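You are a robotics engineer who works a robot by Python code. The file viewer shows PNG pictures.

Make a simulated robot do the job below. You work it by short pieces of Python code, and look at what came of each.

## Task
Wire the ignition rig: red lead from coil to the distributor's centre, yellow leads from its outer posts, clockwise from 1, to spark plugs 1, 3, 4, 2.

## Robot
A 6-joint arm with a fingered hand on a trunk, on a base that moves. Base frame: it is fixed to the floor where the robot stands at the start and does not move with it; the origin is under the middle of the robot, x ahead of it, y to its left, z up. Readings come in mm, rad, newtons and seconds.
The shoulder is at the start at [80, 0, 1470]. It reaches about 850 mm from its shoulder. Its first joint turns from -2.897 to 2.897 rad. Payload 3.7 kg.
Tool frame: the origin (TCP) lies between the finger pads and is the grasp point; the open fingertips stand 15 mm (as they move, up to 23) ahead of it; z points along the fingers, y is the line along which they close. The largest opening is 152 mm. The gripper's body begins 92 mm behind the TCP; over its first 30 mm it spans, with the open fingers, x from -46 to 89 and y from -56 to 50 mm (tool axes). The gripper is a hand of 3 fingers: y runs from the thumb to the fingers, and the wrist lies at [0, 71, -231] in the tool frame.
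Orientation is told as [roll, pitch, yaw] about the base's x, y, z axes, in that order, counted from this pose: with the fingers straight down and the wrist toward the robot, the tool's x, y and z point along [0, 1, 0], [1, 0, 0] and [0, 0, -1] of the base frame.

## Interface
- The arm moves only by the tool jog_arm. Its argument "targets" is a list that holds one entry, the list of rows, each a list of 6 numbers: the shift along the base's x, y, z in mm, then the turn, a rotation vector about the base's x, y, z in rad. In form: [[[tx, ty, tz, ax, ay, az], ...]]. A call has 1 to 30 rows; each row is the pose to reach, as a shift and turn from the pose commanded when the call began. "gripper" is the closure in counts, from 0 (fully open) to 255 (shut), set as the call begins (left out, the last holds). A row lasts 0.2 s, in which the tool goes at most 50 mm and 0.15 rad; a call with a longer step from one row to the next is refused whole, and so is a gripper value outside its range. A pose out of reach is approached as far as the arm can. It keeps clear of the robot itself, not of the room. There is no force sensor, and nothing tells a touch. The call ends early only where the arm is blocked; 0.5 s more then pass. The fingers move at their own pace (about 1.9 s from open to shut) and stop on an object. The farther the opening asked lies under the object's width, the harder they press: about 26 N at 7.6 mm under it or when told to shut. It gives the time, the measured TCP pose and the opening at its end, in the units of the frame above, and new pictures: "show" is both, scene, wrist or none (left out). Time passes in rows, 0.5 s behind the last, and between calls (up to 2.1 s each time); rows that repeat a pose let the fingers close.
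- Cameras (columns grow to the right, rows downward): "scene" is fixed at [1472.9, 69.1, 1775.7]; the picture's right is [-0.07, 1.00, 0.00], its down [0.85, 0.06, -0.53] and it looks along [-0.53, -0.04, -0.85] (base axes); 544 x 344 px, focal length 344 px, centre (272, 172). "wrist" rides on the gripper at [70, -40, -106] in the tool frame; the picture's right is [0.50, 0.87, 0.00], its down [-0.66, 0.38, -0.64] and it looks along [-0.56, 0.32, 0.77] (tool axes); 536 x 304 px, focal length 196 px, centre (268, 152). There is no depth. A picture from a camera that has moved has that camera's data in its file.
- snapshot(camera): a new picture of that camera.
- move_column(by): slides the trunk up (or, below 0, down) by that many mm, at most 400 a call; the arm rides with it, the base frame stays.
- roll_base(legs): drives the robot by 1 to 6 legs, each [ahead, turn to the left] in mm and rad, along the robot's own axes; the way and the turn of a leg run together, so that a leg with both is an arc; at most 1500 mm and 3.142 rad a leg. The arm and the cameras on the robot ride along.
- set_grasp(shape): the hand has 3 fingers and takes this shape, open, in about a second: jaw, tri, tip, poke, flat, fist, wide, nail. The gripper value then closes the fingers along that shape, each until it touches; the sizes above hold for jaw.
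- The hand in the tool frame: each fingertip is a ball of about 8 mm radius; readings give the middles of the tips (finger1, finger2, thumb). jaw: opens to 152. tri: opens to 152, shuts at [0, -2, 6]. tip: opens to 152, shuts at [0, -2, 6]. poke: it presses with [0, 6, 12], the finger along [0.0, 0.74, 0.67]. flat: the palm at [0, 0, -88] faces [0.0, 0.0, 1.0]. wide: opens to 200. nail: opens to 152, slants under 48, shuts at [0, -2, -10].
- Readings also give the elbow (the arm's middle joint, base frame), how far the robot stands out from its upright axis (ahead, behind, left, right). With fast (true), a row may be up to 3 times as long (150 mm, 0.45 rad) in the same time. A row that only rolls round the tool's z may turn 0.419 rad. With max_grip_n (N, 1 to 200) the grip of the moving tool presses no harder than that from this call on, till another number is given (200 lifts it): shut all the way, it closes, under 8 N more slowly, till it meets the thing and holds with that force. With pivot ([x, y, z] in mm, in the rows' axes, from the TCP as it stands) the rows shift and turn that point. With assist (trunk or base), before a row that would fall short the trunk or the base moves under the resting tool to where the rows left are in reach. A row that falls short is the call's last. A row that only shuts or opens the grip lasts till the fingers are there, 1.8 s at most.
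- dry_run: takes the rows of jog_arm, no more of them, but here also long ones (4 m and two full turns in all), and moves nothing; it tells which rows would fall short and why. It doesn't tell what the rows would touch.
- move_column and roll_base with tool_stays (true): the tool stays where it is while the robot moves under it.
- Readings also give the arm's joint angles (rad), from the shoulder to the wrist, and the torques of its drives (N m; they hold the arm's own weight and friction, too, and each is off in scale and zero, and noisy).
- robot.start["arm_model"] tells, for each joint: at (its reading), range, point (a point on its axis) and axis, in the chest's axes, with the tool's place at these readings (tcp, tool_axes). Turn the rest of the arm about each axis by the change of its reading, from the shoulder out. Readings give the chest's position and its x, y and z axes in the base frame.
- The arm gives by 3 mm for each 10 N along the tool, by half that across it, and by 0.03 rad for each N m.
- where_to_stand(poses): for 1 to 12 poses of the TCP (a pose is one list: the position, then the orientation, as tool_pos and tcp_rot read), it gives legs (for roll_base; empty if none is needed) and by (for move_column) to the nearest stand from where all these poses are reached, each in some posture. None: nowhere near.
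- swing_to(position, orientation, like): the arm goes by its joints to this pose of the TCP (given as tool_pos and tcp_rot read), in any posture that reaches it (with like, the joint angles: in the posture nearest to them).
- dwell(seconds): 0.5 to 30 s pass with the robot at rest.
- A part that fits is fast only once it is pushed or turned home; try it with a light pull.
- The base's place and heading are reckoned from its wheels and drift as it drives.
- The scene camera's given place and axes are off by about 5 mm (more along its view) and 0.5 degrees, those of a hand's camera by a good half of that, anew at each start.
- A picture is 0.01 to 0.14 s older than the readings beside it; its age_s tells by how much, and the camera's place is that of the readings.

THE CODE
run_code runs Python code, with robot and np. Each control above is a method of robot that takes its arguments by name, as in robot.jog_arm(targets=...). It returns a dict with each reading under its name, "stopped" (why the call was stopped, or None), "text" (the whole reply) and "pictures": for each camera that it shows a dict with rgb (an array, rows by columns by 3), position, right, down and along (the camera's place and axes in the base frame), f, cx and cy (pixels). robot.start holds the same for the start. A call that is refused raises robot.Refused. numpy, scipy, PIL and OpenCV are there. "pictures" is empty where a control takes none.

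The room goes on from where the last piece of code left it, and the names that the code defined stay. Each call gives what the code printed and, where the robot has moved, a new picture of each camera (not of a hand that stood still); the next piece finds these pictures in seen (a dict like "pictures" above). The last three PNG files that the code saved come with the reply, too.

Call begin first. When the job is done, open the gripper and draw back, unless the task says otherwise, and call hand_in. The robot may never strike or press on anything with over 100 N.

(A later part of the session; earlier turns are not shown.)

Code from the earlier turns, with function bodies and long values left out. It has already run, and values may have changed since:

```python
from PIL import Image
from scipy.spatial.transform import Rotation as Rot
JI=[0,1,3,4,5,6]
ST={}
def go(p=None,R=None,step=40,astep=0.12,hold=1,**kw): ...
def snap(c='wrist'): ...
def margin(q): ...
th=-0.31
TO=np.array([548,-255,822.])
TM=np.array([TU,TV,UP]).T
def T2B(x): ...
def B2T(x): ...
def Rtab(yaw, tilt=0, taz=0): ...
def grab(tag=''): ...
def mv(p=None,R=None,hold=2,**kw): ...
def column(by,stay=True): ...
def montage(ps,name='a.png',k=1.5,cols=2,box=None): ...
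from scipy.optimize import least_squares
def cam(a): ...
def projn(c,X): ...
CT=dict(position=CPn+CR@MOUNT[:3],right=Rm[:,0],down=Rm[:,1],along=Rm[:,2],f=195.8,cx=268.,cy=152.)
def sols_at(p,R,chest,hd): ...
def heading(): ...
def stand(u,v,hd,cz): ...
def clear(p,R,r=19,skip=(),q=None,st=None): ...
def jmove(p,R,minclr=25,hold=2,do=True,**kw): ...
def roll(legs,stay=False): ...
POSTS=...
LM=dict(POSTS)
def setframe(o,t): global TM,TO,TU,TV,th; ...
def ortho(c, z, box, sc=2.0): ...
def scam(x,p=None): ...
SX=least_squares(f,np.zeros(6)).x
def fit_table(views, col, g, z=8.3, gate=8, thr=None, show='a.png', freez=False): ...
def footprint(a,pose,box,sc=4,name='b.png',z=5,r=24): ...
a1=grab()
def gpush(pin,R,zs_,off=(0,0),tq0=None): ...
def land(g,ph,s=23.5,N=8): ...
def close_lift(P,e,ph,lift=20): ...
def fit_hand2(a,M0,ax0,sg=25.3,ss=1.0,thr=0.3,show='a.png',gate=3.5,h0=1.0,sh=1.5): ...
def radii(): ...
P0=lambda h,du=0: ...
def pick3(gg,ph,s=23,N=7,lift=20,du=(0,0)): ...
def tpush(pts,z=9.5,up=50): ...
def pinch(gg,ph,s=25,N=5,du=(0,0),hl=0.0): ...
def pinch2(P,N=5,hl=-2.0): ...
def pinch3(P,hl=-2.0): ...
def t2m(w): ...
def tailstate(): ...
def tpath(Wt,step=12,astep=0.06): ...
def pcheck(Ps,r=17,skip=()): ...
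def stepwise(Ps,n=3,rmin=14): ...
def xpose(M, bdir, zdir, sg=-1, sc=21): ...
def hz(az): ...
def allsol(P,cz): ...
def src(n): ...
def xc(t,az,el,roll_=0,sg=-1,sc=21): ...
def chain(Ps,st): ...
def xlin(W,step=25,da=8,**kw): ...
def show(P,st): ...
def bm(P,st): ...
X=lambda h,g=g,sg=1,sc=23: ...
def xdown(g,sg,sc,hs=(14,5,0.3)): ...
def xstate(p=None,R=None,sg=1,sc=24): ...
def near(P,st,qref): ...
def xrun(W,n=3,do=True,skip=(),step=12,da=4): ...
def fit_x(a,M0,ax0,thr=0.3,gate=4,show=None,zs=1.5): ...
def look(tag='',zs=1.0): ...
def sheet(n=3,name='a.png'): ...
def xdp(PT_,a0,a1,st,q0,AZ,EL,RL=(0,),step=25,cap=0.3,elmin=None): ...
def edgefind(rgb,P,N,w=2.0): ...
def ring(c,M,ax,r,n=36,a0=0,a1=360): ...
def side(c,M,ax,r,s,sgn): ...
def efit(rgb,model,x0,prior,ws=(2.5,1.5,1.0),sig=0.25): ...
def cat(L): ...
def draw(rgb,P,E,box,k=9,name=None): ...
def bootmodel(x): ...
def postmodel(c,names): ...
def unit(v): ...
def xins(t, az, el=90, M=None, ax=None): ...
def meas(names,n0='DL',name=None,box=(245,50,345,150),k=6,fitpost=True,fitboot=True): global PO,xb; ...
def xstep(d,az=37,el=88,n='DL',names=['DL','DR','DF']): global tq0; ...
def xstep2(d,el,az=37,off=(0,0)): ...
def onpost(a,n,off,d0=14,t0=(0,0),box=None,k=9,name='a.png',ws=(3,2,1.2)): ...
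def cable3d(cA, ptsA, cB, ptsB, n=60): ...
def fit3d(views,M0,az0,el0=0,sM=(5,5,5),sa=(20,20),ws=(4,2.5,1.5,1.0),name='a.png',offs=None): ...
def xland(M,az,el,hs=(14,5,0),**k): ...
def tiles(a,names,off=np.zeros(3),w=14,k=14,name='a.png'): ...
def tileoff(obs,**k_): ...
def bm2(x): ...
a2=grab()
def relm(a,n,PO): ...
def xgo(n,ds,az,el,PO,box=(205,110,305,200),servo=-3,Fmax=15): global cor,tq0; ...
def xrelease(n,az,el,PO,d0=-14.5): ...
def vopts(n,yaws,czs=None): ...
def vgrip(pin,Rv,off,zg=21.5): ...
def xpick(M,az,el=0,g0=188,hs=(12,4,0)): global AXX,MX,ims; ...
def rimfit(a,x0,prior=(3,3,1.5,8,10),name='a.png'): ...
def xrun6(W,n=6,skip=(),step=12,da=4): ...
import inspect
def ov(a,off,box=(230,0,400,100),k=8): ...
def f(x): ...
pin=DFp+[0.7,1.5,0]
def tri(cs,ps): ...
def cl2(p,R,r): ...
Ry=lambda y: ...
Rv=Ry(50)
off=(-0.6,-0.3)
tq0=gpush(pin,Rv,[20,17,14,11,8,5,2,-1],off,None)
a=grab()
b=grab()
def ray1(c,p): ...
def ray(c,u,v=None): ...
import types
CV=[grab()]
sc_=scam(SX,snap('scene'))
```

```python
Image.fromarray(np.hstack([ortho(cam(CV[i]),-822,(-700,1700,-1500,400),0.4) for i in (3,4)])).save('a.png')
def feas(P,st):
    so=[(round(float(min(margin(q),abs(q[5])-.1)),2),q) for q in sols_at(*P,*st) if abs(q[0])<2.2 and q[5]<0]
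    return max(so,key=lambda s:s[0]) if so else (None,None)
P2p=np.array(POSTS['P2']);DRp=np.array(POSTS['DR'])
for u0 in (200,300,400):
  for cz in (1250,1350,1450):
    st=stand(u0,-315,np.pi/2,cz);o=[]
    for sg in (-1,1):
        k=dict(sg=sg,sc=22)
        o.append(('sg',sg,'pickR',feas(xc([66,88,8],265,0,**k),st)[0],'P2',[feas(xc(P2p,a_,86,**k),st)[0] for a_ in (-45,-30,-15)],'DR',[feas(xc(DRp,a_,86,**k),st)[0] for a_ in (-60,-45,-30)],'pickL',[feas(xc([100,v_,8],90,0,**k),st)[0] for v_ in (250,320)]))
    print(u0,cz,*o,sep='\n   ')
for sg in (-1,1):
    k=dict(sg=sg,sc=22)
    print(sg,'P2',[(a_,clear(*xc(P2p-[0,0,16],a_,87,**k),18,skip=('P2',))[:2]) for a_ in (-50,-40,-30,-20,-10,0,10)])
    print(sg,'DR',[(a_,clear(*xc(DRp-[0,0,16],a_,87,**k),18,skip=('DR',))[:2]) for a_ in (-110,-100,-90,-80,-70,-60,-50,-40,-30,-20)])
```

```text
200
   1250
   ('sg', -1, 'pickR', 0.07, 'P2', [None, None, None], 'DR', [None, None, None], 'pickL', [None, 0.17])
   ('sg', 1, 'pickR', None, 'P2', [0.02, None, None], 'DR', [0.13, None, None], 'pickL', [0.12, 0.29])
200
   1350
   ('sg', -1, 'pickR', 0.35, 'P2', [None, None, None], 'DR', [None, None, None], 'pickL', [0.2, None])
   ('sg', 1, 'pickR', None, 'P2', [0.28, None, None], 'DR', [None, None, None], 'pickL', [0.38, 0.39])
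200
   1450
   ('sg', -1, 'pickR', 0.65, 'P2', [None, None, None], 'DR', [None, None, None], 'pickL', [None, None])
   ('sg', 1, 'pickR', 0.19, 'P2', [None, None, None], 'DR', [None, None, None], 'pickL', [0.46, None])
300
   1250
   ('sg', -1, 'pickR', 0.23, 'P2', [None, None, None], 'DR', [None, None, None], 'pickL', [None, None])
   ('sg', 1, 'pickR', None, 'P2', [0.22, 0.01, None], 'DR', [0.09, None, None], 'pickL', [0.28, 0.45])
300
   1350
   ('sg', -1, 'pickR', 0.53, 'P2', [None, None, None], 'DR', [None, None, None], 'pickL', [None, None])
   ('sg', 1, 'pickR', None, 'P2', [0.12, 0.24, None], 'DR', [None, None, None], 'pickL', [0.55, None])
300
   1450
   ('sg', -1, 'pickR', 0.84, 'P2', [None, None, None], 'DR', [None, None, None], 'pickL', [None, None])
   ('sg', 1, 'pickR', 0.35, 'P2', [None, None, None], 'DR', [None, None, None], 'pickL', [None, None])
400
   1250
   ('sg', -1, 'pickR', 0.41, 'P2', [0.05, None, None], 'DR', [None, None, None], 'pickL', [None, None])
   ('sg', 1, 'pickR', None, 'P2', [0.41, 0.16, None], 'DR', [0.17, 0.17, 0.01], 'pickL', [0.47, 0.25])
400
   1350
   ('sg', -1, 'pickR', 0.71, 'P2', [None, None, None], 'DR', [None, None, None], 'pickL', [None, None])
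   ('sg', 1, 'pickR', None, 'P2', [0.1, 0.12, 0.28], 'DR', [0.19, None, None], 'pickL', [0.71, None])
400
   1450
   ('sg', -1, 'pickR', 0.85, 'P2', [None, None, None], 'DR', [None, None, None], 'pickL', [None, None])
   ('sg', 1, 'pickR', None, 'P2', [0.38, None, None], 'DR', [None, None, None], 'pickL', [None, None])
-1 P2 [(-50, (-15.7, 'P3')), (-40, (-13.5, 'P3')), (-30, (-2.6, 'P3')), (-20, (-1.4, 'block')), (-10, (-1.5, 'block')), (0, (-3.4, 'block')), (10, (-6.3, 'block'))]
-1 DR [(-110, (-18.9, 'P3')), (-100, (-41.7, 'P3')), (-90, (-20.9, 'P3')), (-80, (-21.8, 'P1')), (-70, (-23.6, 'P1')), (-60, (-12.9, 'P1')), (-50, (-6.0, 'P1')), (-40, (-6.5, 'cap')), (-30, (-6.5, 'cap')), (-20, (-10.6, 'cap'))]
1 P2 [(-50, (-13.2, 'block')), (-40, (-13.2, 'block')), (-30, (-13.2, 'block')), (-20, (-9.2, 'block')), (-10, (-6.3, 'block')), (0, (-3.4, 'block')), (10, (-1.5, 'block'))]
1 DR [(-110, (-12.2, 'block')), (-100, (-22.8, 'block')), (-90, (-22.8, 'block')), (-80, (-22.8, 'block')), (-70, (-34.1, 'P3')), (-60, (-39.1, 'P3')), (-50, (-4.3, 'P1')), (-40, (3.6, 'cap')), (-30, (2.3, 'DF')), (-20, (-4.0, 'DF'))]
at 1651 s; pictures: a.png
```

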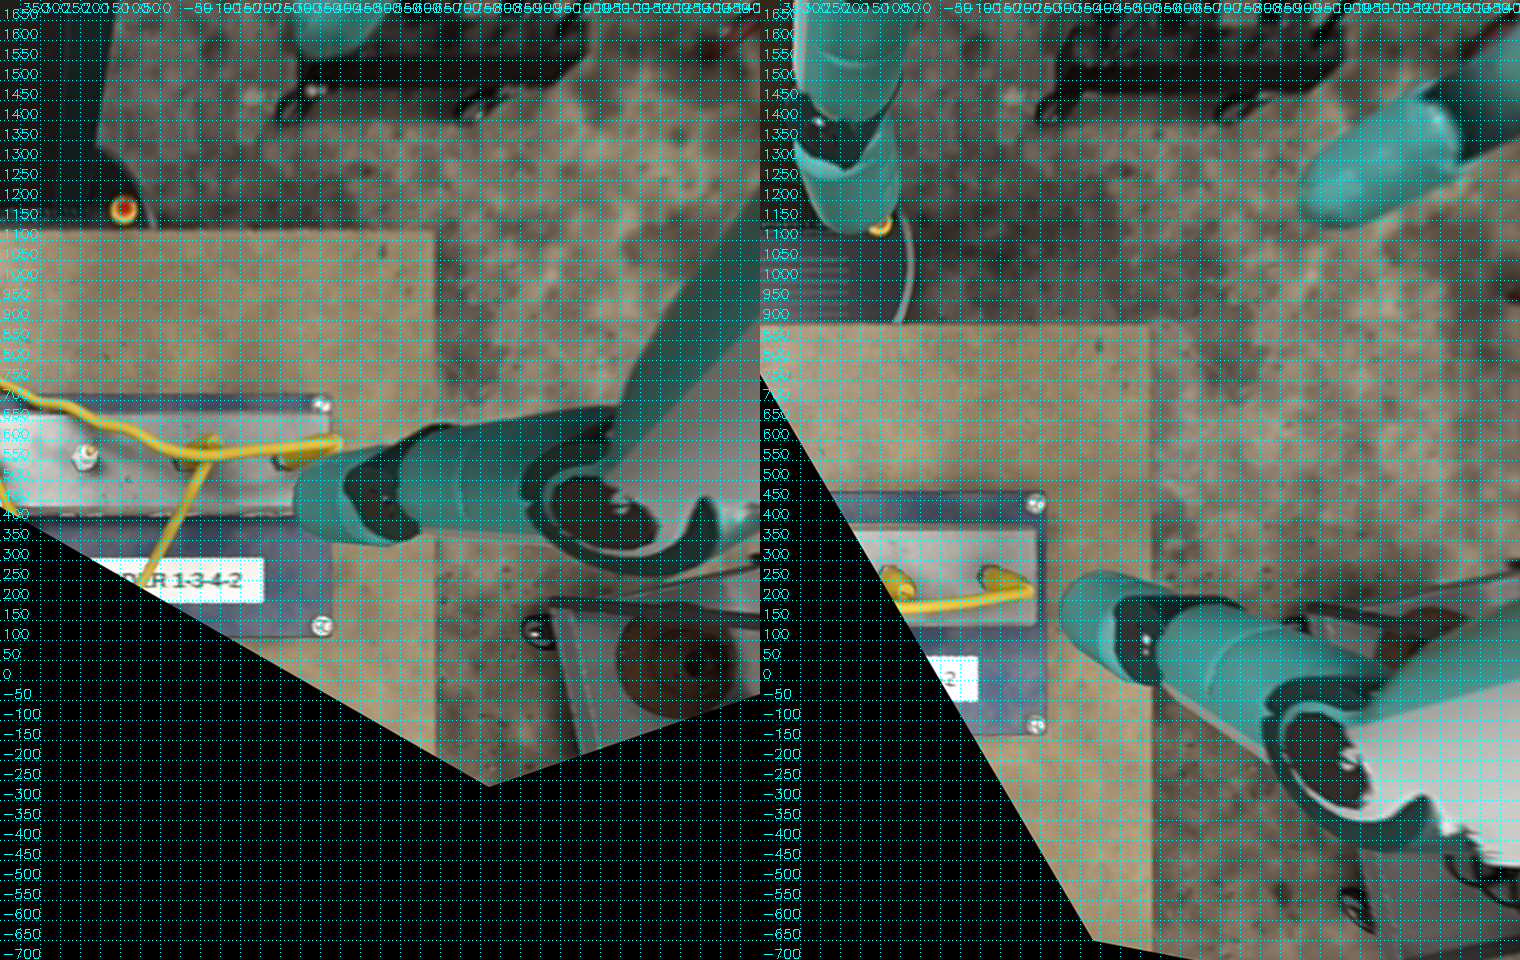

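```python
def feas(P,st,q1max=2.6):
    so=[(round(float(min(margin(q),abs(q[5])-.1)),2),q) for q in sols_at(*P,*st) if abs(q[0])<q1max and q[5]<0]
    return max(so,key=lambda s:s[0]) if so else (None,None)
def fs(P,st):
    m,q=feas(P,st);return None if m is None else '%.2f(%.1f %.1f %.1f %.1f %.1f)'%(m,q[0],q[3],q[4],q[5],q[6])
km,kp=dict(sg=-1,sc=22),dict(sg=1,sc=22)
print('pick R')
for cz in (1350,1450):
    print(cz,[(u0,fs(xc([66,88,8],265,0,**km),stand(u0,-370,0,cz))) for u0 in (0,100,200,300)])
for hd in (90,135,180):
  print('heading',hd)
  for cz in (1300,1380,1460):
    print(' P2',cz,[(v0,fs(xc(P2p,-15,85,**km),stand(950 if hd<180 else 915,v0,np.radians(hd),cz))) for v0 in (-100,100,300,450)])
  for cz in (1300,1380,1460):
    print(' DR',cz,[(v0,fs(xc(DRp,-38,86,**kp),stand(950 if hd<180 else 915,v0,np.radians(hd),cz))) for v0 in (-100,50,200,450,600)])
```

```text
pick R
1350 [(0, '0.35(-1.4 1.1 0.7 -1.7 1.6)'), (100, '0.48(-1.6 1.1 0.7 -1.5 1.7)'), (200, '0.65(-1.9 1.0 0.7 -1.4 1.9)'), (300, '0.49(-2.0 0.5 0.7 -1.1 1.9)')]
1450 [(0, None), (100, None), (200, None), (300, None)]
heading 90
 P2 1300 [(-100, '0.80(-0.8 1.0 1.5 -1.2 -0.1)'), (100, '0.69(-1.2 1.5 1.4 -0.8 0.2)'), (300, '0.12(-1.8 1.6 0.9 -0.2 0.7)'), (450, '0.11(-2.2 1.3 -1.3 -0.2 2.9)')]
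 P2 1380 [(-100, None), (100, '0.69(-1.2 1.1 1.7 -0.8 -0.2)'), (300, '0.15(-1.8 1.2 2.4 -0.3 -0.8)'), (450, '0.28(-2.2 0.8 -2.6 -0.4 -2.0)')]
 P2 1460 [(-100, None), (100, None), (300, None), (450, None)]
 DR 1300 [(-100, None), (50, '0.81(-1.3 0.8 -1.6 -1.1 0.1)'), (200, '0.58(-1.6 1.0 -1.5 -1.4 0.0)'), (450, None), (600, None)]
 DR 1380 [(-100, None), (50, None), (200, None), (450, None), (600, None)]
 DR 1460 [(-100, None), (50, None), (200, None), (450, None), (600, None)]
heading 135
 P2 1300 [(-100, '0.66(0.1 1.1 1.5 -1.3 0.0)'), (100, '0.83(-0.3 1.7 1.4 -0.9 0.2)'), (300, '0.16(-1.0 1.8 0.9 -0.3 0.7)'), (450, '0.18(-1.5 1.5 -1.1 -0.3 2.7)')]
 P2 1380 [(-100, '0.26(0.1 0.3 1.6 -1.4 -0.6)'), (100, '0.82(-0.3 1.3 1.7 -0.9 -0.2)'), (300, '0.15(-1.0 1.4 2.2 -0.2 -0.6)'), (450, '0.21(-1.5 1.1 -2.2 -0.3 -2.4)')]
 P2 1460 [(-100, None), (100, '0.67(-0.3 0.7 1.9 -1.0 -0.7)'), (300, '0.29(2.1 0.9 -0.2 -1.5 -1.5)'), (450, None)]
 DR 1300 [(-100, '0.54(-0.2 0.6 -1.8 -0.8 0.3)'), (50, '0.92(-0.4 1.2 -1.5 -1.0 -0.1)'), (200, '0.62(-0.8 1.3 -1.5 -1.4 -0.1)'), (450, '0.09(-1.4 0.8 -1.5 -1.9 0.1)'), (600, None)]
 DR 1380 [(-100, None), (50, '0.62(-0.4 0.7 -1.7 -1.0 0.4)'), (200, '0.63(-0.8 0.9 -1.6 -1.4 0.2)'), (450, None), (600, None)]
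 DR 1460 [(-100, None), (50, None), (200, None), (450, None), (600, None)]
heading 180
 P2 1300 [(-100, '0.48(1.1 1.0 1.5 -1.5 -0.1)'), (100, '0.80(0.8 1.7 1.5 -1.2 0.2)'), (300, '0.33(-0.0 1.9 1.2 -0.4 0.4)'), (450, '0.17(-0.7 1.8 -0.9 -0.3 2.5)')]
 P2 1380 [(-100, None), (100, '0.81(0.8 1.4 1.6 -1.2 -0.1)'), (300, '0.33(-0.0 1.6 1.9 -0.4 -0.3)'), (450, '0.16(-0.7 1.4 -2.1 -0.3 -2.5)')]
 P2 1460 [(-100, None), (100, '0.76(0.8 0.8 1.7 -1.2 -0.6)'), (300, '0.46(-0.0 1.1 2.4 -0.6 -0.9)'), (450, '0.29(2.5 0.9 0.2 -1.6 -1.5)')]
 DR 1300 [(-100, '0.49(0.8 0.7 -1.8 -0.6 0.3)'), (50, '0.75(0.5 1.3 -1.4 -0.8 -0.2)'), (200, '0.77(0.1 1.6 -1.5 -1.2 -0.2)'), (450, '0.11(-0.5 1.3 -1.5 -1.9 -0.1)'), (600, None)]
 DR 1380 [(-100, None), (50, '0.76(0.5 0.9 -1.8 -0.9 0.3)'), (200, '0.79(0.1 1.2 -1.6 -1.2 0.1)'), (450, '0.15(-0.5 0.9 -1.4 -1.9 0.3)'), (600, None)]
 DR 1460 [(-100, None), (50, None), (200, '0.44(0.1 0.5 -1.8 -1.3 0.7)'), (450, None), (600, None)]
at 1651 s; pictures: none, as the robot has not moved
```

```python
mv(T2B([540,300,330]),Ry(-25),step=25);mv(T2B([540,330,330]),Ry(-40),step=25);print(ST['q'].round(2),ST['r']['stands out'])
roll([[-55,0],[0,np.pi/2],[330,0]]);a1=snap('scene')
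roll([[395*np.pi/2,-np.pi/2]]);a2=snap('scene');print(ST['r']['stands out'])
montage([a1,a2],'a.png',1.6,2)
```

```text
no IK at 4 [1097.76 -117.35 1141.89]
Traceback (most recent call last):
  File "code329", line 1, in <module>
    mv(T2B([540,300,330]),Ry(-25),step=25);mv(T2B([540,330,330]),Ry(-40),step=25);print(ST['q'].round(2),ST['r']['stands out'])
    ~~^^^^^^^^^^^^^^^^^^^^^^^^^^^^^^^^^^^^
  File "code12", line 11, in mv
    check(poses);raise Exception('path not ok')
                 ^^^^^^^^^^^^^^^^^^^^^^^^^^^^^^
Exception: path not ok
at 1651 s; pictures: none, as the robot has not moved
```

```python
print(B2T(ST['p']),ST['q'].round(2))
for t,y in (((520,300,290),-20),((520,300,290),-40),((500,300,300),-40),((480,280,290),-40)):print(t,y,fs((T2B(t),Ry(y)),(ST['chest'],heading())))
mv(T2B([500,280,285]),Ry(-30),step=25);print(ST['q'].round(2),ST['r']['stands out'])
roll([[-55,0],[0,np.pi/2],[330,0]]);a1=snap('scene')
roll([[395*np.pi/2,-np.pi/2]]);a2=snap('scene');print(ST['r']['stands out'])
montage([a1,a2],'a.png',1.6,2)
```

```text
[478.97 197.66 270.41] [-0.43  0.24  0.    2.16 -0.27 -1.74 -2.86]
(520, 300, 290) -20 0.10(-0.2 2.4 -0.4 -1.9 -2.8)
(520, 300, 290) -40 0.01(-0.3 2.3 -0.6 -2.0 -2.6)
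(500, 300, 300) -40 None
(480, 280, 290) -40 0.05(-0.3 2.2 -0.6 -2.0 -2.5)
[-0.3   0.22  0.    2.28 -0.52 -1.92 -2.66] [501.0, 268.0, 304.0, 304.0]
base [984.04 -15.9  656.81] hd -1.544 tool [1045.06 -434.94  287.11] q [-0.29  0.21  0.    2.28 -0.52 -1.92 -2.66] None
base [ 592.26 -441.06  656.11] hd 3.170 tool [ 173.68 -504.05  287.81] q [-0.29  0.21  0.    2.28 -0.52 -1.93 -2.66] None
[502.0, 268.0, 304.0, 304.0]
at 1664 s; pictures: scene, wrist, a.png
```

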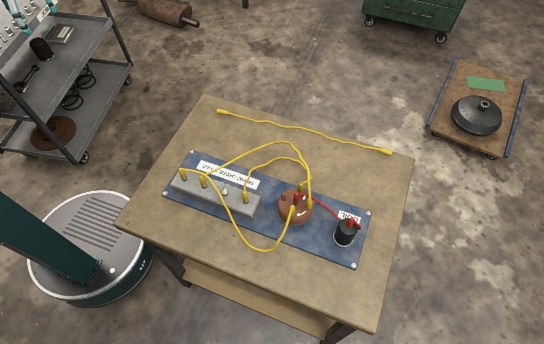

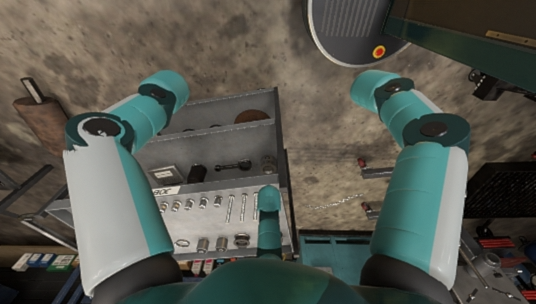

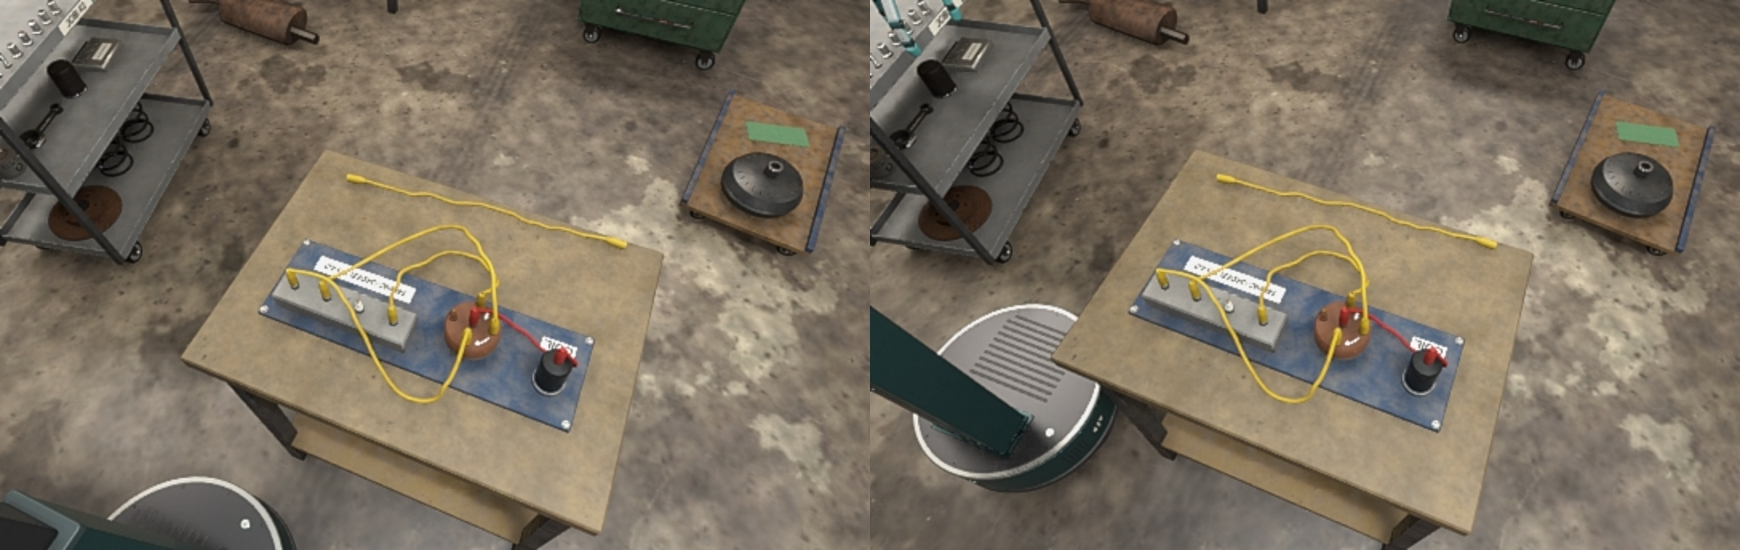

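```python
def sproj(c,T):
    o,M_=c.get('frame',(TO,TM));return projn(c,o+np.atleast_2d(T)@M_.T)
def son(c,p,z):
    o,M_=c.get('frame',(TO,TM));P0=(c['position']-o)@M_;d=ray1(c,p)@M_;return P0+d*(z-P0[2])/d[2]
sc_=scam(SX,a2);pts=(np.array([(1035,307),(985,316),(940,350),(918,400),(935,452),(985,474),(1040,464),(1085,425),(1100,380)])-[870,0])/1.6
for z in (-700,-650,-600,-550,-500):
    Q=np.array([son(sc_,p,z) for p in pts])[:,:2];r=least_squares(lambda x:np.linalg.norm(Q-x[:2],axis=1)-x[2],[590,-440,260]);print(z,r.x.round(),r.fun.std().round(1))
print('cart post foot',son(sc_,np.array([122,262])/1.6,-822+130),son(sc_,np.array([135,258])/1.6,-822))
```

```text
-700 [ 553. -502.  281.] 7.5
-650 [ 560. -468.  273.] 7.3
-600 [ 567. -435.  264.] 7.0
-550 [ 573. -402.  256.] 6.8
-500 [ 580. -369.  247.] 6.6
cart post foot [ 208.85 -849.81 -692.  ] [ 130.1  -929.08 -822.  ]
at 1664 s; pictures: none, as the robot has not moved
```

```python
roll([[0,np.radians(170)-(heading()-th)%(2*np.pi)],[385,0],[0,-np.radians(80)]]);print(LM)
for t,y in (((190,60,200),20),((190,60,200),0),((250,60,220),30),((300,100,230),40),((120,90,150),-5),((120,90,150),10)):print(t,y,fs((T2B(t),Ry(y)),(ST['chest'],heading())))
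```

```text
base [ 222.16 -375.73  656.61] hd 1.529 tool [189.68  45.99 287.81] q [-0.29  0.21  0.    2.29 -0.52 -1.93 -2.66] None
{'CO': (373.1, 643, 127.3), 'DC': (353.05, 489.2, 117.2), 'DF': (390, 489.2, 107), 'DL': (353.1, 526.2, 107), 'DN': (316.1, 489.2, 107), 'DR': (353.05, 452.2, 107), 'P1': (387.1, 349.1, 84), 'P2': (387.1, 281.1, 84), 'P3': (387.1, 213.1, 84), 'P4': (387.1, 145.1, 84), 'sNL': (269, 692.5, 10), 'sNR': (266, 93, 10), 'sFR': (436, 93, 10)}
(190, 60, 200) 20 None
(190, 60, 200) 0 None
(250, 60, 220) 30 None
(300, 100, 230) 40 None
(120, 90, 150) -5 0.32(-0.1 1.6 0.7 -1.7 1.9)
(120, 90, 150) 10 0.17(-0.1 1.5 0.7 -1.8 1.7)
at 1671 s; pictures: scene, wrist
```

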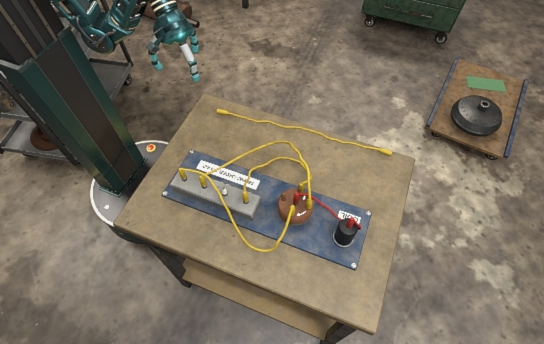

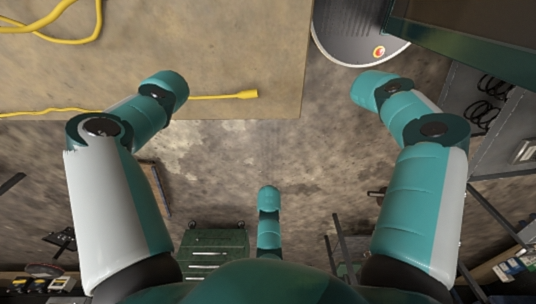

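```python
for t,y in (((260,230,260),30),((300,240,260),60),((330,180,230),60),((300,160,220),40),((350,260,250),80)):print(t,y,fs((T2B(t),Ry(y)),(ST['chest'],heading())))
jmove(T2B([260,230,260]),Ry(30),do=False)
```

```text
(260, 230, 260) 30 None
(300, 240, 260) 60 None
(330, 180, 230) 60 None
(300, 160, 220) 40 None
(350, 260, 250) 80 None
Traceback (most recent call last):
  File "code333", line 2, in <module>
    jmove(T2B([260,230,260]),Ry(30),do=False)
    ~~~~~^^^^^^^^^^^^^^^^^^^^^^^^^^^^^^^^^^^^
  File "code23", line 47, in jmove
    Ps,Q=jpath(p,R);cl=min(clear(a,b,currad(),q=q) for (a,b),q in zip(Ps,Q))
         ~~~~~^^^^^
  File "code23", line 38, in jpath
    if not so: raise Exception('no IK')
               ^^^^^^^^^^^^^^^^^^^^^^^^
Exception: no IK
at 1671 s; pictures: none, as the robot has not moved
```

```python
def bestviews(names,n=6,zs=(230,280),st=None,us=range(100,460,60),vs=range(60,400,60),dq=3.0):
    st=st or (ST['chest'],heading());out=[]
    T=np.array([T2B(LM[k]) if isinstance(k,str) else T2B(k) for k in names])
    for u in us:
      for v in vs:
        for z in zs:
          for yaw in range(-180,180,30):
            for tilt in (0,0.35,0.7):
                R=Rtab(np.radians(yaw),tilt,st[1]-th);p=T2B([u,v,z]);X=projn(CT,(T-p)@R)
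                if ((T-p)@R@CT['along']-CT['position']@CT['along']).min()<50:continue
                if X[:,0].min()<40 or X[:,0].max()>496 or X[:,1].min()<10 or X[:,1].max()>72:continue
                m,q=feas((p,R),st,2)
                if m is None or m<0.15 or np.abs(q-ST['q']).max()>dq:continue
                out.append((round(np.linalg.norm(T-(p+R@CT['position']),axis=1).mean()),(u,v,z),yaw,tilt,m,q[JI].round(1).tolist()))
    out.sort(key=lambda o:o[0]);[print(o) for o in out[:n]];return out
o=bestviews(['sNR','P2','DR'],8,dq=6);print();o=bestviews(['sNR','sFR','P2'],8,dq=6)
```

```text
(408, (280, 60, 230), -150, 0.7, 0.31, [-0.1, -0.3, 2.3, -0.8, -1.0, -1.7])
at 1671 s; pictures: none, as the robot has not moved
```

```python
a=grab();c=cam(a);Image.fromarray(ortho(c,0,(-40,330,-60,520),2.4)).save('a.png')
sc_=scam(SX,snap('scene')); Image.fromarray(ortho(sc_,0,(-40,330,-60,520),2.4)).save('b.png')
```

```text
at 1671 s; pictures: a.png, b.png
```

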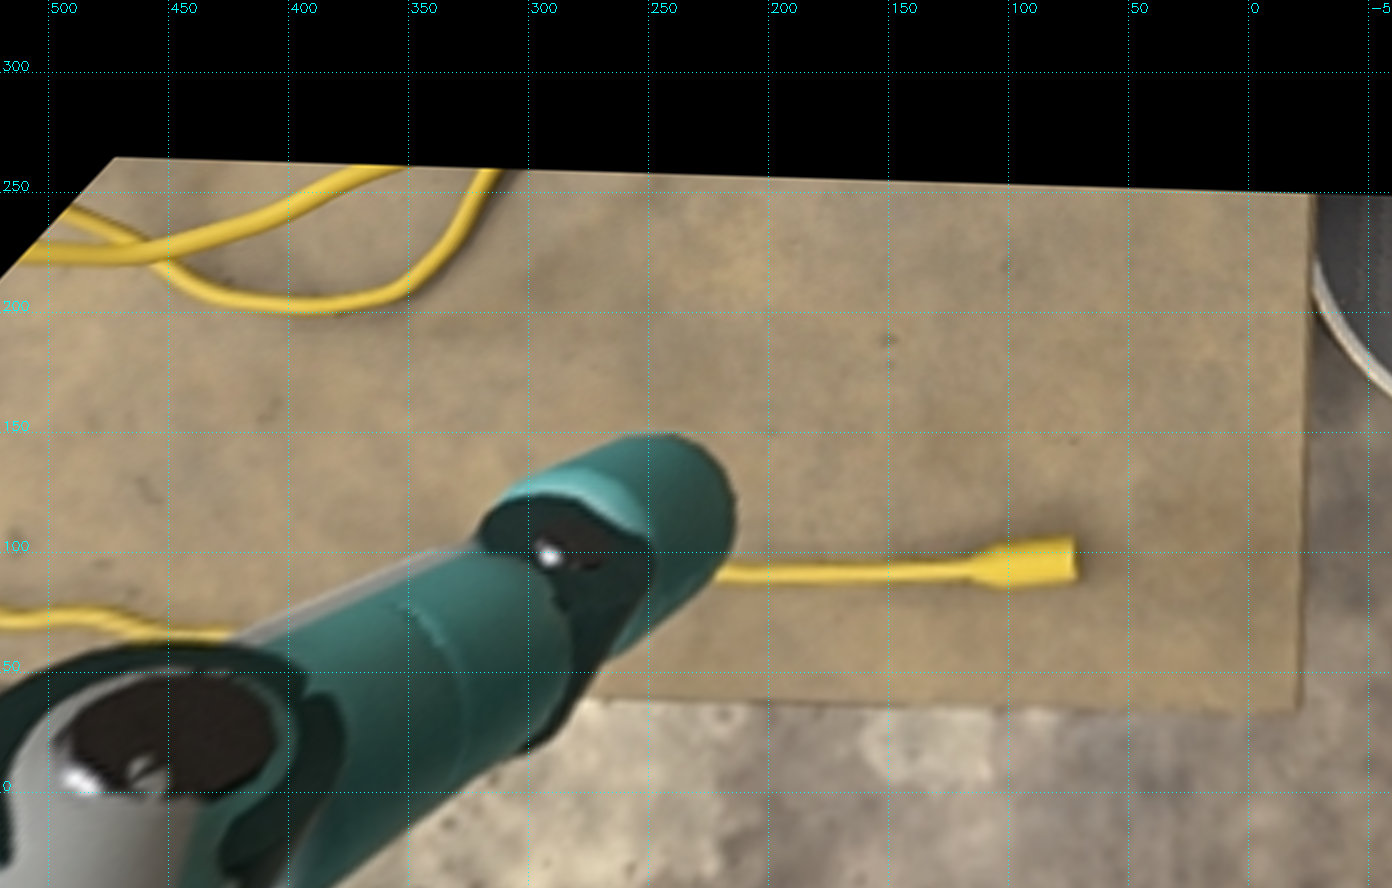

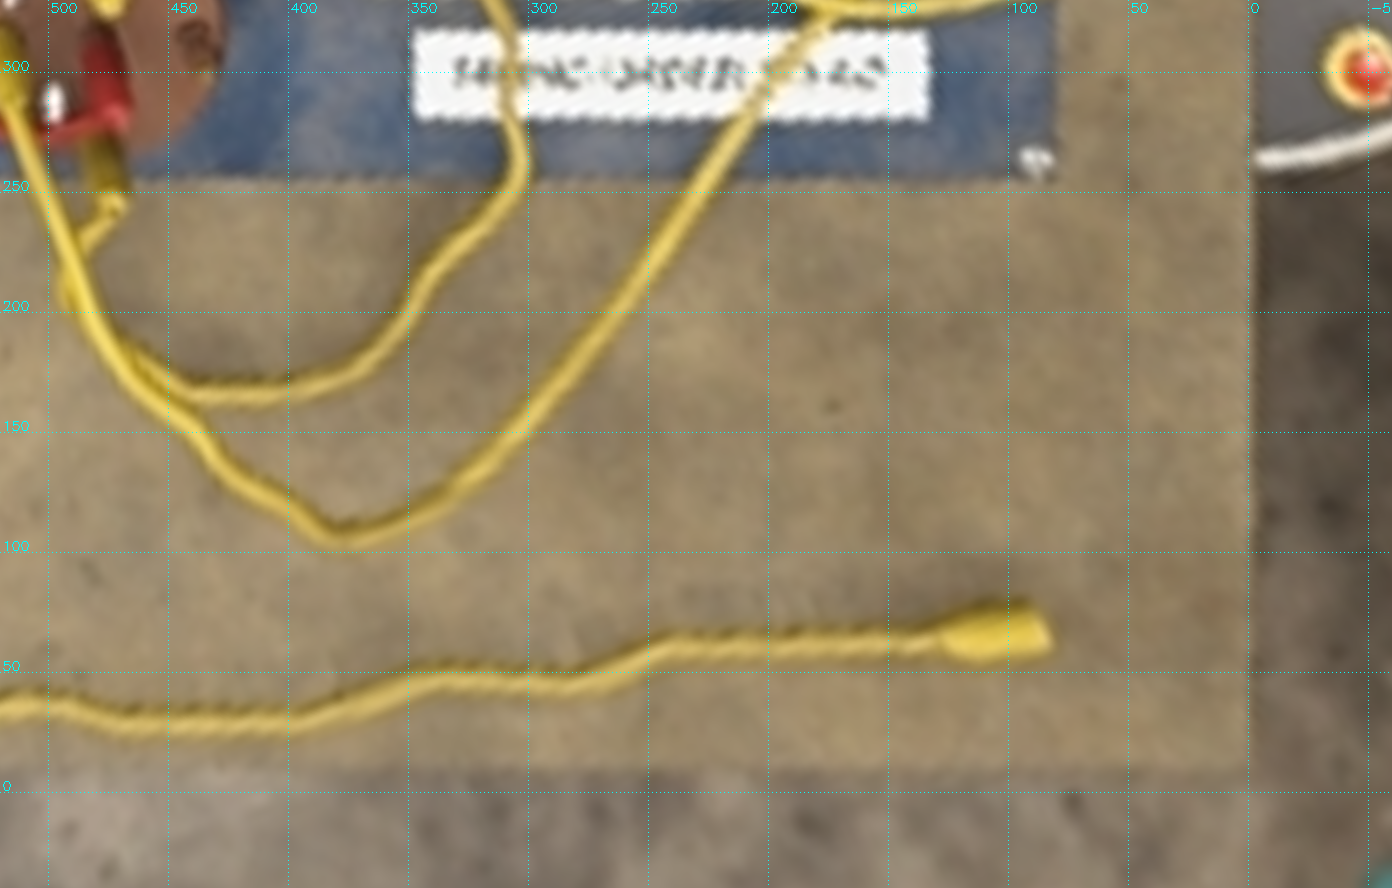

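```python
cw=T2B([33,-20,0]);t_=th-0.018;setframe(cw-Rot.from_rotvec([0,0,t_]).apply([8,0,0]),t_);print(B2T(ST['chest']),heading()-th)
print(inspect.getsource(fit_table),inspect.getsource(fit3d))
kw=dict(sg=-1,sc=22)
for cz in (1350,1380,1410,1440):
    st=(np.r_[ST['chest'][:2],cz],heading());print(cz,[fs(xc([71,92,z],272,0,**kw),st) for z in (8,80,160)])
```

```text
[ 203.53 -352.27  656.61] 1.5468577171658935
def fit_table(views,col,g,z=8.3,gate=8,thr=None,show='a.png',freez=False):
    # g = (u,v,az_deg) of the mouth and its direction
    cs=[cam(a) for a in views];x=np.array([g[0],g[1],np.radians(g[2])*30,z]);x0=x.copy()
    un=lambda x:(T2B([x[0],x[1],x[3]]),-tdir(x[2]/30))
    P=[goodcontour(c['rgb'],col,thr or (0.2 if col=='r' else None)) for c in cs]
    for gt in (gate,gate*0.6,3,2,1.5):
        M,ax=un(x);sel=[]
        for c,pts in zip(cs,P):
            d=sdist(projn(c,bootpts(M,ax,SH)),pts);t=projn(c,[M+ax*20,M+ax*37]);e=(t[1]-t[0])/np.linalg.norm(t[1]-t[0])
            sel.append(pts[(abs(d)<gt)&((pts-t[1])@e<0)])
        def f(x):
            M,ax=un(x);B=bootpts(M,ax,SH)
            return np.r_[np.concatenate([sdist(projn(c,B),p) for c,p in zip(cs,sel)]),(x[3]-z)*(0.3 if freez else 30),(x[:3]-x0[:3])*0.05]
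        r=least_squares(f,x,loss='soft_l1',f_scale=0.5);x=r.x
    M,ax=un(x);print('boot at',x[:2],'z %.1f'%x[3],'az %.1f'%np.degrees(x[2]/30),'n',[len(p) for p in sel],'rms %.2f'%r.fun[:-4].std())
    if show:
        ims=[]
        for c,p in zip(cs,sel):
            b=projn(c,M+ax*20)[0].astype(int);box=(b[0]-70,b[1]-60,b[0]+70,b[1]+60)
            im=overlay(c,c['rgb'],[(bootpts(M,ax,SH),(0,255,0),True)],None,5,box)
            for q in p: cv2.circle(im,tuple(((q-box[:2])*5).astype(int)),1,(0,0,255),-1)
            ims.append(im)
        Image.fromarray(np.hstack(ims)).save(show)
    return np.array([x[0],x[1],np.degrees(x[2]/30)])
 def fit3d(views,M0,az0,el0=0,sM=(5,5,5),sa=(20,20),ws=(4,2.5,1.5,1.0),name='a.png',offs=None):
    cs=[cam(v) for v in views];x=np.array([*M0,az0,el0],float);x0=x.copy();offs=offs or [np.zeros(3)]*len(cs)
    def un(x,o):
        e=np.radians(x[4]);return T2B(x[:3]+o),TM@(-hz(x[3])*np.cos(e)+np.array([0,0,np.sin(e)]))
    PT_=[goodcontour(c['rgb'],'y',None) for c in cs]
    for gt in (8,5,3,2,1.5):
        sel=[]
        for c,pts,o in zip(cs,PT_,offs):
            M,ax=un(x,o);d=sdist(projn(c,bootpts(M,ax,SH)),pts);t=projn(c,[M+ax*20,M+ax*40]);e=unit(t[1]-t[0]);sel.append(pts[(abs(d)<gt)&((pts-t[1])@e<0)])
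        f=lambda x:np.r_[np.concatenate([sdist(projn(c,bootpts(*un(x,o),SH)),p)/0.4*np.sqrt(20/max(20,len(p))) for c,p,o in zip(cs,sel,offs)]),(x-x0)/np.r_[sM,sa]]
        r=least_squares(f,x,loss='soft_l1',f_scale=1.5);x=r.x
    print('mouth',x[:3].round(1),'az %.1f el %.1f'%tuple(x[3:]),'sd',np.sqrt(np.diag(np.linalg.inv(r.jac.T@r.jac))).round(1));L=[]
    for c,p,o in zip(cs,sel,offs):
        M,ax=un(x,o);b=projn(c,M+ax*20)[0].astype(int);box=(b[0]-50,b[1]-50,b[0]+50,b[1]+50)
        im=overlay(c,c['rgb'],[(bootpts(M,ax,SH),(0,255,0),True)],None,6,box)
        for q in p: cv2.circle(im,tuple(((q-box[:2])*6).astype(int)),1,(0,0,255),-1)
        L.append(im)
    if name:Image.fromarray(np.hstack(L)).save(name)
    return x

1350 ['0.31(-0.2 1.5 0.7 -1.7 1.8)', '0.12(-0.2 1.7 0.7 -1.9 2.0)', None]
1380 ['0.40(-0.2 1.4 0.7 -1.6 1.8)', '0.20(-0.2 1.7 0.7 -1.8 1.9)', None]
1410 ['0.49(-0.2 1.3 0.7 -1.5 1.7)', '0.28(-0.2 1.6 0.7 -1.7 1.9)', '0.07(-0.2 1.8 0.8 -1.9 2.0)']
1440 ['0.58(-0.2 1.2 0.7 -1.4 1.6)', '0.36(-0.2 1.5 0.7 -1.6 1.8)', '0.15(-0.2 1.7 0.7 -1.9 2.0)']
at 1671 s; pictures: none, as the robot has not moved
```

```python
column(-25,stay=False)
jmove(*xc([71,92,110],272,0,**kw),gripper=150);V=[grab()]
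mv(*xc([71,92,45],272,0,**kw),step=10,hold=3);V.append(grab())
g=fit_table(V,'y',(71,92,272));x=fit3d(V,[g[0],g[1],8.3],g[2],0,name='b.png')
```

```text
jpath 41 clear (99.6, 'table', 12) box [ 35.  76. 116.] [151. 229. 259.] q [-0.18  0.29  0.    1.53  0.7  -1.69  1.82]
boot at [75.81 93.2 ] z 8.3 az 277.7 n [100, 121] rms 0.40
mouth [74.7 95.5 11.5] az 278.7 el 5.6 sd [0.2 0.5 0.8 0.6 2.8]
at 1683 s; pictures: scene, wrist, a.png, b.png
```

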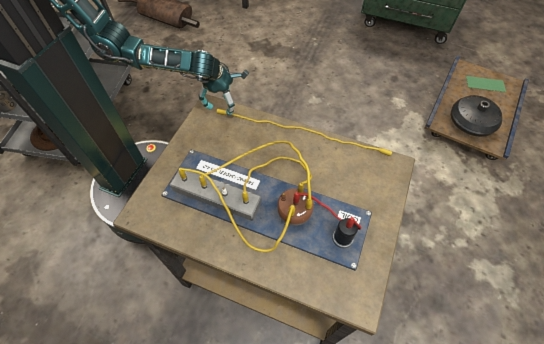

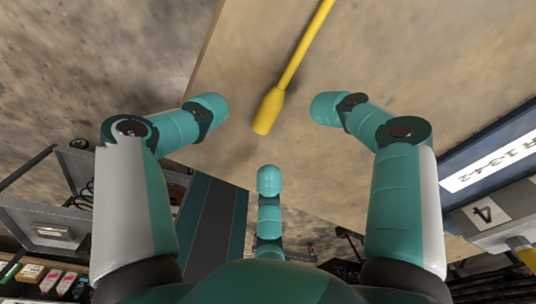

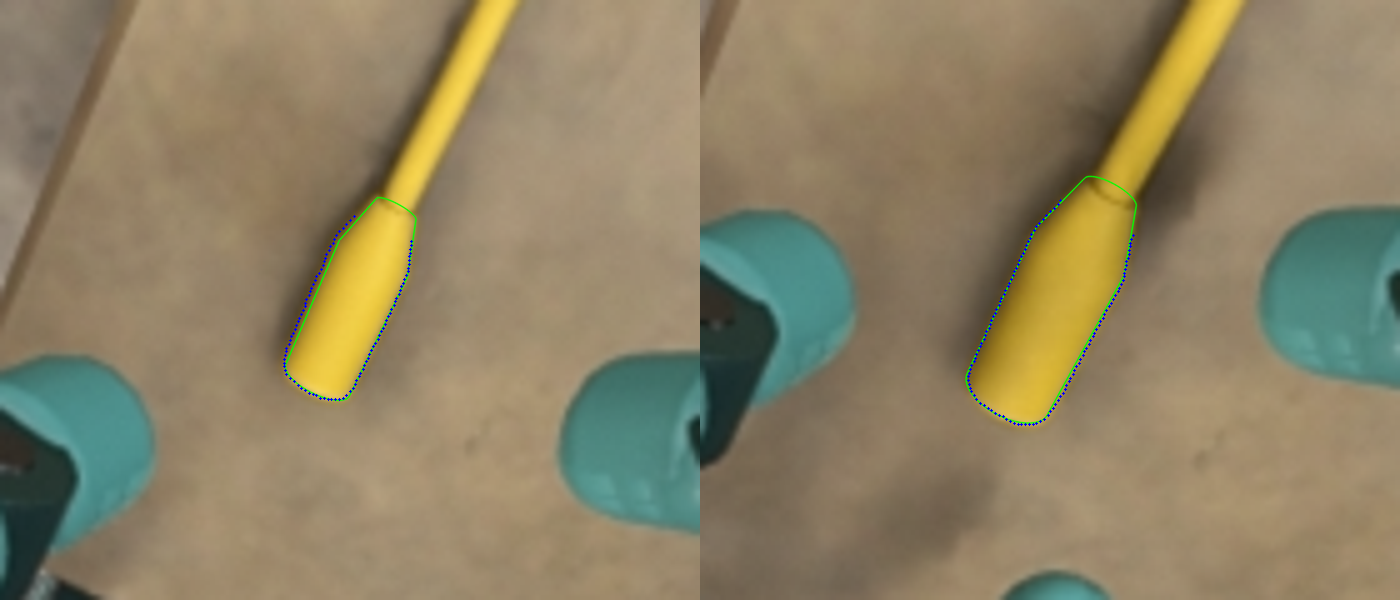

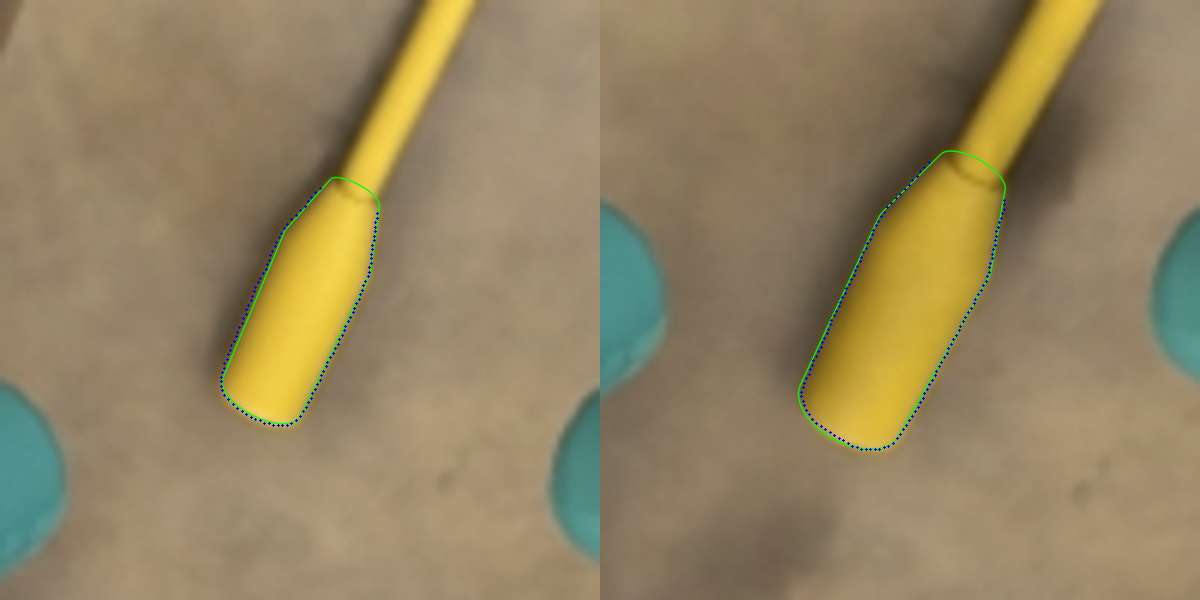

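```python
def basepath(b0,legs,ds=40,da=0.12):
    u,v,h=b0;out=[(u,v,h)]
    for s,a_ in legs:
        n=int(max(np.ceil(abs(s)/ds),np.ceil(abs(a_)/da),1))
        for k in range(n):
            u+=s/n*np.cos(h+a_/n/2);v+=s/n*np.sin(h+a_/n/2);h+=a_/n;out.append((u,v,h))
    return out
def track(P,BP,cz,q0=None):
    best=None
    for q in ([q0] if q0 is not None else [q for q in sols_at(*P,*stand(*BP[0],cz)) if q[5]<0 and abs(q[0])<2.6]):
        m=9;qs=q
        for b in BP:
            so=sols_at(*P,*stand(*b,cz))
            if not len(so):m=-1;break
            q2=min(so,key=lambda s:np.abs(s-q).max())
            if np.abs(q2-q).max()>0.6:m=-1;break
            q=q2;m=min(m,margin(q),abs(q[5])-0.15)
        if m>0 and (best is None or m>best[0]):best=(round(float(m),2),qs,q)
    return best
b0=(*B2T(ST['chest'])[:2],heading()-th)
legsA=[[-25,0],[0,-b0[2]],[577-b0[0],0],[377*np.pi/2,np.pi/2],[60,0],[0,np.pi/4]]
BP=basepath(b0,legsA);print(np.round(BP[-1],1));res=[]
for cz in (1380,1450):
  for t in ((330,90,130),(400,100,190),(450,130,200),(350,130,200)):
    for az_ in (285,300,315,330,345):
      for el_ in (0,20,40,60):
        r=track(xc(t,az_,el_,**kw),BP,cz)
        if r:res.append((r[0],cz,t,az_,el_,r[1][JI].round(1).tolist(),r[2][JI].round(1).tolist()))
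res.sort(key=lambda r:-r[0]);[print(r) for r in res[:15]];
```

```text
[953.6  59.7   2.4]
at 1683 s; pictures: none, as the robot has not moved
```

```python
KB=[b0,(203,-377,0.8),(203,-377,0),(400,-377,0),(577,-377,0),(577+377*np.sin(0.785),-377*np.cos(0.785),0.785),(577+377*np.sin(1.2),-377*np.cos(1.2),1.2),(954,0,1.57),(954,60,2.36)]
for cz in (1380,1460):
  for t,az_,el_ in (((250,70,100),285,0),((350,90,170),290,0),((400,100,190),300,20),((400,100,190),315,20),((400,100,190),300,45),((400,100,190),330,45),((400,130,190),300,70),((450,200,200),300,45),((450,200,200),330,70)):
    print(cz,t,az_,el_,[fs(xc(t,az_,el_,**kw),stand(*b,cz)) for b in KB])
```

```text
1380 (250, 70, 100) 285 0 [None, None, '0.02(-1.5 1.2 0.7 -2.0 1.5)', '0.34(-1.9 1.0 0.7 -1.7 1.7)', None, None, None, None, None]
1380 (350, 90, 170) 290 0 [None, None, None, None, '0.38(-2.0 0.7 0.7 -1.6 1.7)', None, '0.54(-1.6 0.6 0.5 -1.1 2.3)', '0.32(-1.5 1.0 0.3 -1.2 2.7)', '0.21(-0.7 1.4 0.3 -1.4 2.8)']
1380 (400, 100, 190) 300 20 [None, None, None, None, '0.19(-1.9 1.4 0.8 -1.8 1.6)', '0.54(-1.7 1.3 0.5 -1.5 2.0)', '0.61(-1.6 1.4 0.3 -1.4 2.2)', '0.50(-1.6 1.6 0.1 -1.4 2.5)', '0.42(-0.9 1.8 0.0 -1.5 2.6)']
1380 (400, 100, 190) 315 20 [None, None, None, None, '0.07(-1.9 1.2 0.8 -1.9 1.3)', '0.43(-1.7 1.2 0.7 -1.6 1.7)', '0.52(-1.6 1.4 0.5 -1.5 2.0)', '0.53(-1.5 1.6 0.3 -1.5 2.2)', '0.43(-0.8 1.8 0.3 -1.6 2.3)']
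1380 (400, 100, 190) 300 45 [None, None, None, '0.13(-1.4 1.8 1.1 -1.9 1.1)', '0.45(-1.9 1.8 0.8 -1.6 1.3)', '0.83(-1.8 1.7 0.3 -1.2 1.8)', '0.85(-1.8 1.7 -0.0 -1.1 2.2)', '0.54(-1.7 1.7 -0.3 -1.2 2.5)', '0.47(-1.1 1.9 -0.4 -1.3 2.5)']
1380 (400, 100, 190) 330 45 [None, None, None, None, '0.08(-1.8 1.4 1.1 -1.9 0.9)', '0.53(-1.6 1.5 0.8 -1.5 1.2)', '0.69(-1.6 1.7 0.6 -1.3 1.5)', '0.73(-1.5 1.8 0.3 -1.2 1.8)', '0.51(-0.9 2.1 0.2 -1.3 1.9)']
1380 (400, 130, 190) 300 70 [None, None, '0.04(-0.9 1.2 1.4 -2.0 0.3)', '0.41(-1.3 1.7 1.3 -1.6 0.6)', '0.83(-1.8 1.7 1.1 -1.2 0.8)', '0.54(-1.8 1.7 0.3 -0.6 1.5)', '0.53(-1.8 1.6 -0.3 -0.6 2.1)', '0.42(-1.8 1.6 -0.8 -0.8 2.6)', '0.36(-1.2 1.8 -0.9 -0.9 2.6)']
1380 (450, 200, 200) 300 45 [None, None, '0.10(-1.0 0.6 1.0 -1.9 0.4)', '0.19(-1.3 1.3 1.0 -1.8 0.9)', '0.45(-1.7 1.3 0.9 -1.6 1.1)', '0.75(-1.6 1.6 0.5 -1.3 1.6)', '0.79(-1.5 1.8 0.2 -1.2 1.9)', '0.63(-1.5 1.9 -0.1 -1.3 2.2)', '0.41(-0.8 2.2 -0.2 -1.3 2.3)']
1380 (450, 200, 200) 330 70 [None, None, None, None, '0.23(-1.5 0.7 1.3 -1.8 0.1)', '0.68(-1.3 1.4 1.2 -1.3 0.6)', '0.80(-1.3 1.8 1.0 -1.1 0.9)', '0.56(-1.3 2.0 0.6 -0.9 1.2)', '0.36(-0.6 2.2 0.5 -0.8 1.3)']
1460 (250, 70, 100) 285 0 [None, '0.09(-0.6 1.3 0.7 -1.9 1.3)', '0.26(-1.5 0.9 0.7 -1.7 1.3)', '0.58(-1.9 0.6 0.7 -1.4 1.5)', None, None, None, None, None]
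1460 (350, 90, 170) 290 0 [None, None, '0.01(-1.3 0.9 0.6 -2.0 1.1)', '0.20(-1.7 1.0 0.7 -1.8 1.5)', None, None, None, '0.43(-1.5 0.7 0.4 -0.9 2.6)', '0.27(-0.7 1.2 0.3 -1.2 2.7)']
1460 (400, 100, 190) 300 20 [None, None, None, '0.07(-1.5 1.4 0.8 -1.9 1.2)', '0.37(-1.9 1.2 0.8 -1.6 1.4)', '0.76(-1.7 1.1 0.5 -1.3 1.8)', '0.84(-1.6 1.2 0.3 -1.2 2.2)', '0.53(-1.6 1.4 0.1 -1.2 2.5)', '0.43(-0.9 1.7 0.0 -1.3 2.6)']
1460 (400, 100, 190) 315 20 [None, None, None, None, '0.24(-1.9 1.0 0.8 -1.8 1.1)', '0.63(-1.7 1.0 0.7 -1.4 1.6)', '0.74(-1.6 1.2 0.5 -1.3 1.9)', '0.77(-1.5 1.4 0.3 -1.2 2.2)', '0.68(-0.8 1.7 0.3 -1.3 2.3)']
1460 (400, 100, 190) 300 45 [None, None, None, '0.27(-1.4 1.6 1.0 -1.7 0.9)', '0.63(-1.9 1.6 0.9 -1.4 1.1)', '0.82(-1.8 1.5 0.4 -0.9 1.7)', '0.75(-1.8 1.5 -0.0 -0.8 2.2)', '0.43(-1.7 1.5 -0.4 -0.9 2.6)', '0.34(-1.1 1.7 -0.5 -1.0 2.7)']
1460 (400, 100, 190) 330 45 [None, None, None, None, '0.22(-1.8 1.2 1.0 -1.8 0.6)', '0.70(-1.6 1.3 0.9 -1.3 1.0)', '0.91(-1.6 1.5 0.7 -1.1 1.4)', '0.88(-1.5 1.6 0.4 -1.0 1.7)', '0.71(-0.9 1.9 0.3 -1.0 1.8)']
1460 (400, 130, 190) 300 70 [None, None, '0.13(-0.9 0.9 1.2 -1.9 -0.0)', '0.49(-1.3 1.4 1.3 -1.5 0.3)', '0.95(-1.8 1.4 1.2 -1.1 0.4)', '0.27(-1.8 1.4 0.6 -0.4 1.2)', '0.26(-1.8 1.3 -0.6 -0.4 2.4)', '0.05(-1.8 1.3 -1.1 -0.6 3.0)', '0.03(-1.2 1.5 -1.1 -0.8 3.0)']
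1460 (450, 200, 200) 300 45 [None, '0.10(-0.1 0.6 0.9 -1.9 0.2)', None, '0.33(-1.3 1.1 1.0 -1.7 0.6)', '0.61(-1.7 1.1 0.9 -1.4 0.9)', '0.93(-1.6 1.4 0.6 -1.0 1.4)', '0.85(-1.5 1.6 0.3 -0.9 1.8)', '0.75(-1.5 1.7 -0.1 -1.0 2.3)', '0.60(-0.8 2.0 -0.2 -1.0 2.4)']
1460 (450, 200, 200) 330 70 [None, None, None, None, None, '0.77(-1.3 1.1 1.3 -1.2 0.3)', '0.83(-1.3 1.5 1.2 -0.9 0.6)', '0.53(-1.3 1.7 0.8 -0.6 0.9)', '0.47(-0.6 1.9 0.8 -0.6 1.0)']
at 1683 s; pictures: none, as the robot has not moved
```

```python
def simplan(steps,w0,b,cz,q=None,verbose=True):
    w=np.array(w0,float);P=xc(w[:3],*w[3:],**kw);q=feas(P,stand(*b,cz))[1] if q is None else q;worst=9
    for kind,arg in steps:
        if kind=='tool':
            seq=[(P_,b,cz) for P_ in xlin([w,arg],step=15,da=4,**kw)[1:]];w=np.array(arg,float)
        elif kind=='base':
            P=xc(w[:3],*w[3:],**kw);B=basepath(b,arg);seq=[(P,b_,cz) for b_ in B[1:]];b=B[-1]
        else:
            P=xc(w[:3],*w[3:],**kw);seq=[(P,b,z) for z in np.linspace(cz,cz+arg,6)[1:]];cz+=arg
        m=9;cl=(999,'')
        for P,b_,z in seq:
            st=stand(*b_,z);so=sols_at(*P,*st)
            if not len(so):print('FAIL no IK',kind,arg,B2T(P[0]).round(),np.round(b_,1),q.round(1));return
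            q2=min(so,key=lambda s:np.abs(s-q).max())
            if np.abs(q2-q).max()>0.7:print('FAIL jump',kind,arg,q.round(1),q2.round(1));return
            q=q2;m=min(m,margin(q),abs(q[5])-0.15);cl=min(cl,clear(*P,18,q=q,st=st)[:2])
        worst=min(worst,m)
        if verbose:print(kind,np.round(arg,2).tolist(),'m %.2f'%m,cl,'base',np.round(b,1).tolist(),'q',q[JI].round(1))
    return worst
PL=[('tool',[80,80,40,278,0]),('base',[[-20,0],[0,-b0[2]],[120,0]]),('tool',[210,70,90,285,8]),('base',[[130,0]]),('tool',[320,85,160,292,25]),('base',[[124,0]]),('tool',[400,105,195,302,42]),
    ('base',[[375*np.pi/4,np.pi/4]]),('tool',[430,170,205,315,50]),('base',[[375*np.pi/4,np.pi/4],[70,0],[0,np.pi/2]]),('col',-50),('tool',[440,260,190,335,68]),('tool',[400,279,140,345,84]),('tool',[387,281,110,345,85]),('tool',[387,281,66,345,85])]
simplan(PL,[75,95,8,278,0],b0,ST['chest'][2])
```

```text
tool [80, 80, 40, 278, 0] m 0.44 (9.2, 'table') base [204.1, -352.5, 1.5] q [-0.2  0.3  1.3  0.7 -1.6  1.6]
FAIL no IK base [[-20, 0], [0, np.float64(-1.546948953408532)], [120, 0]] [ 82. 102.  46.] [ 203.6 -372.5    0.1] [-1.6  0.7  0.   0.5  0.7 -1.2  1.4]
at 1683 s; pictures: none, as the robot has not moved
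```

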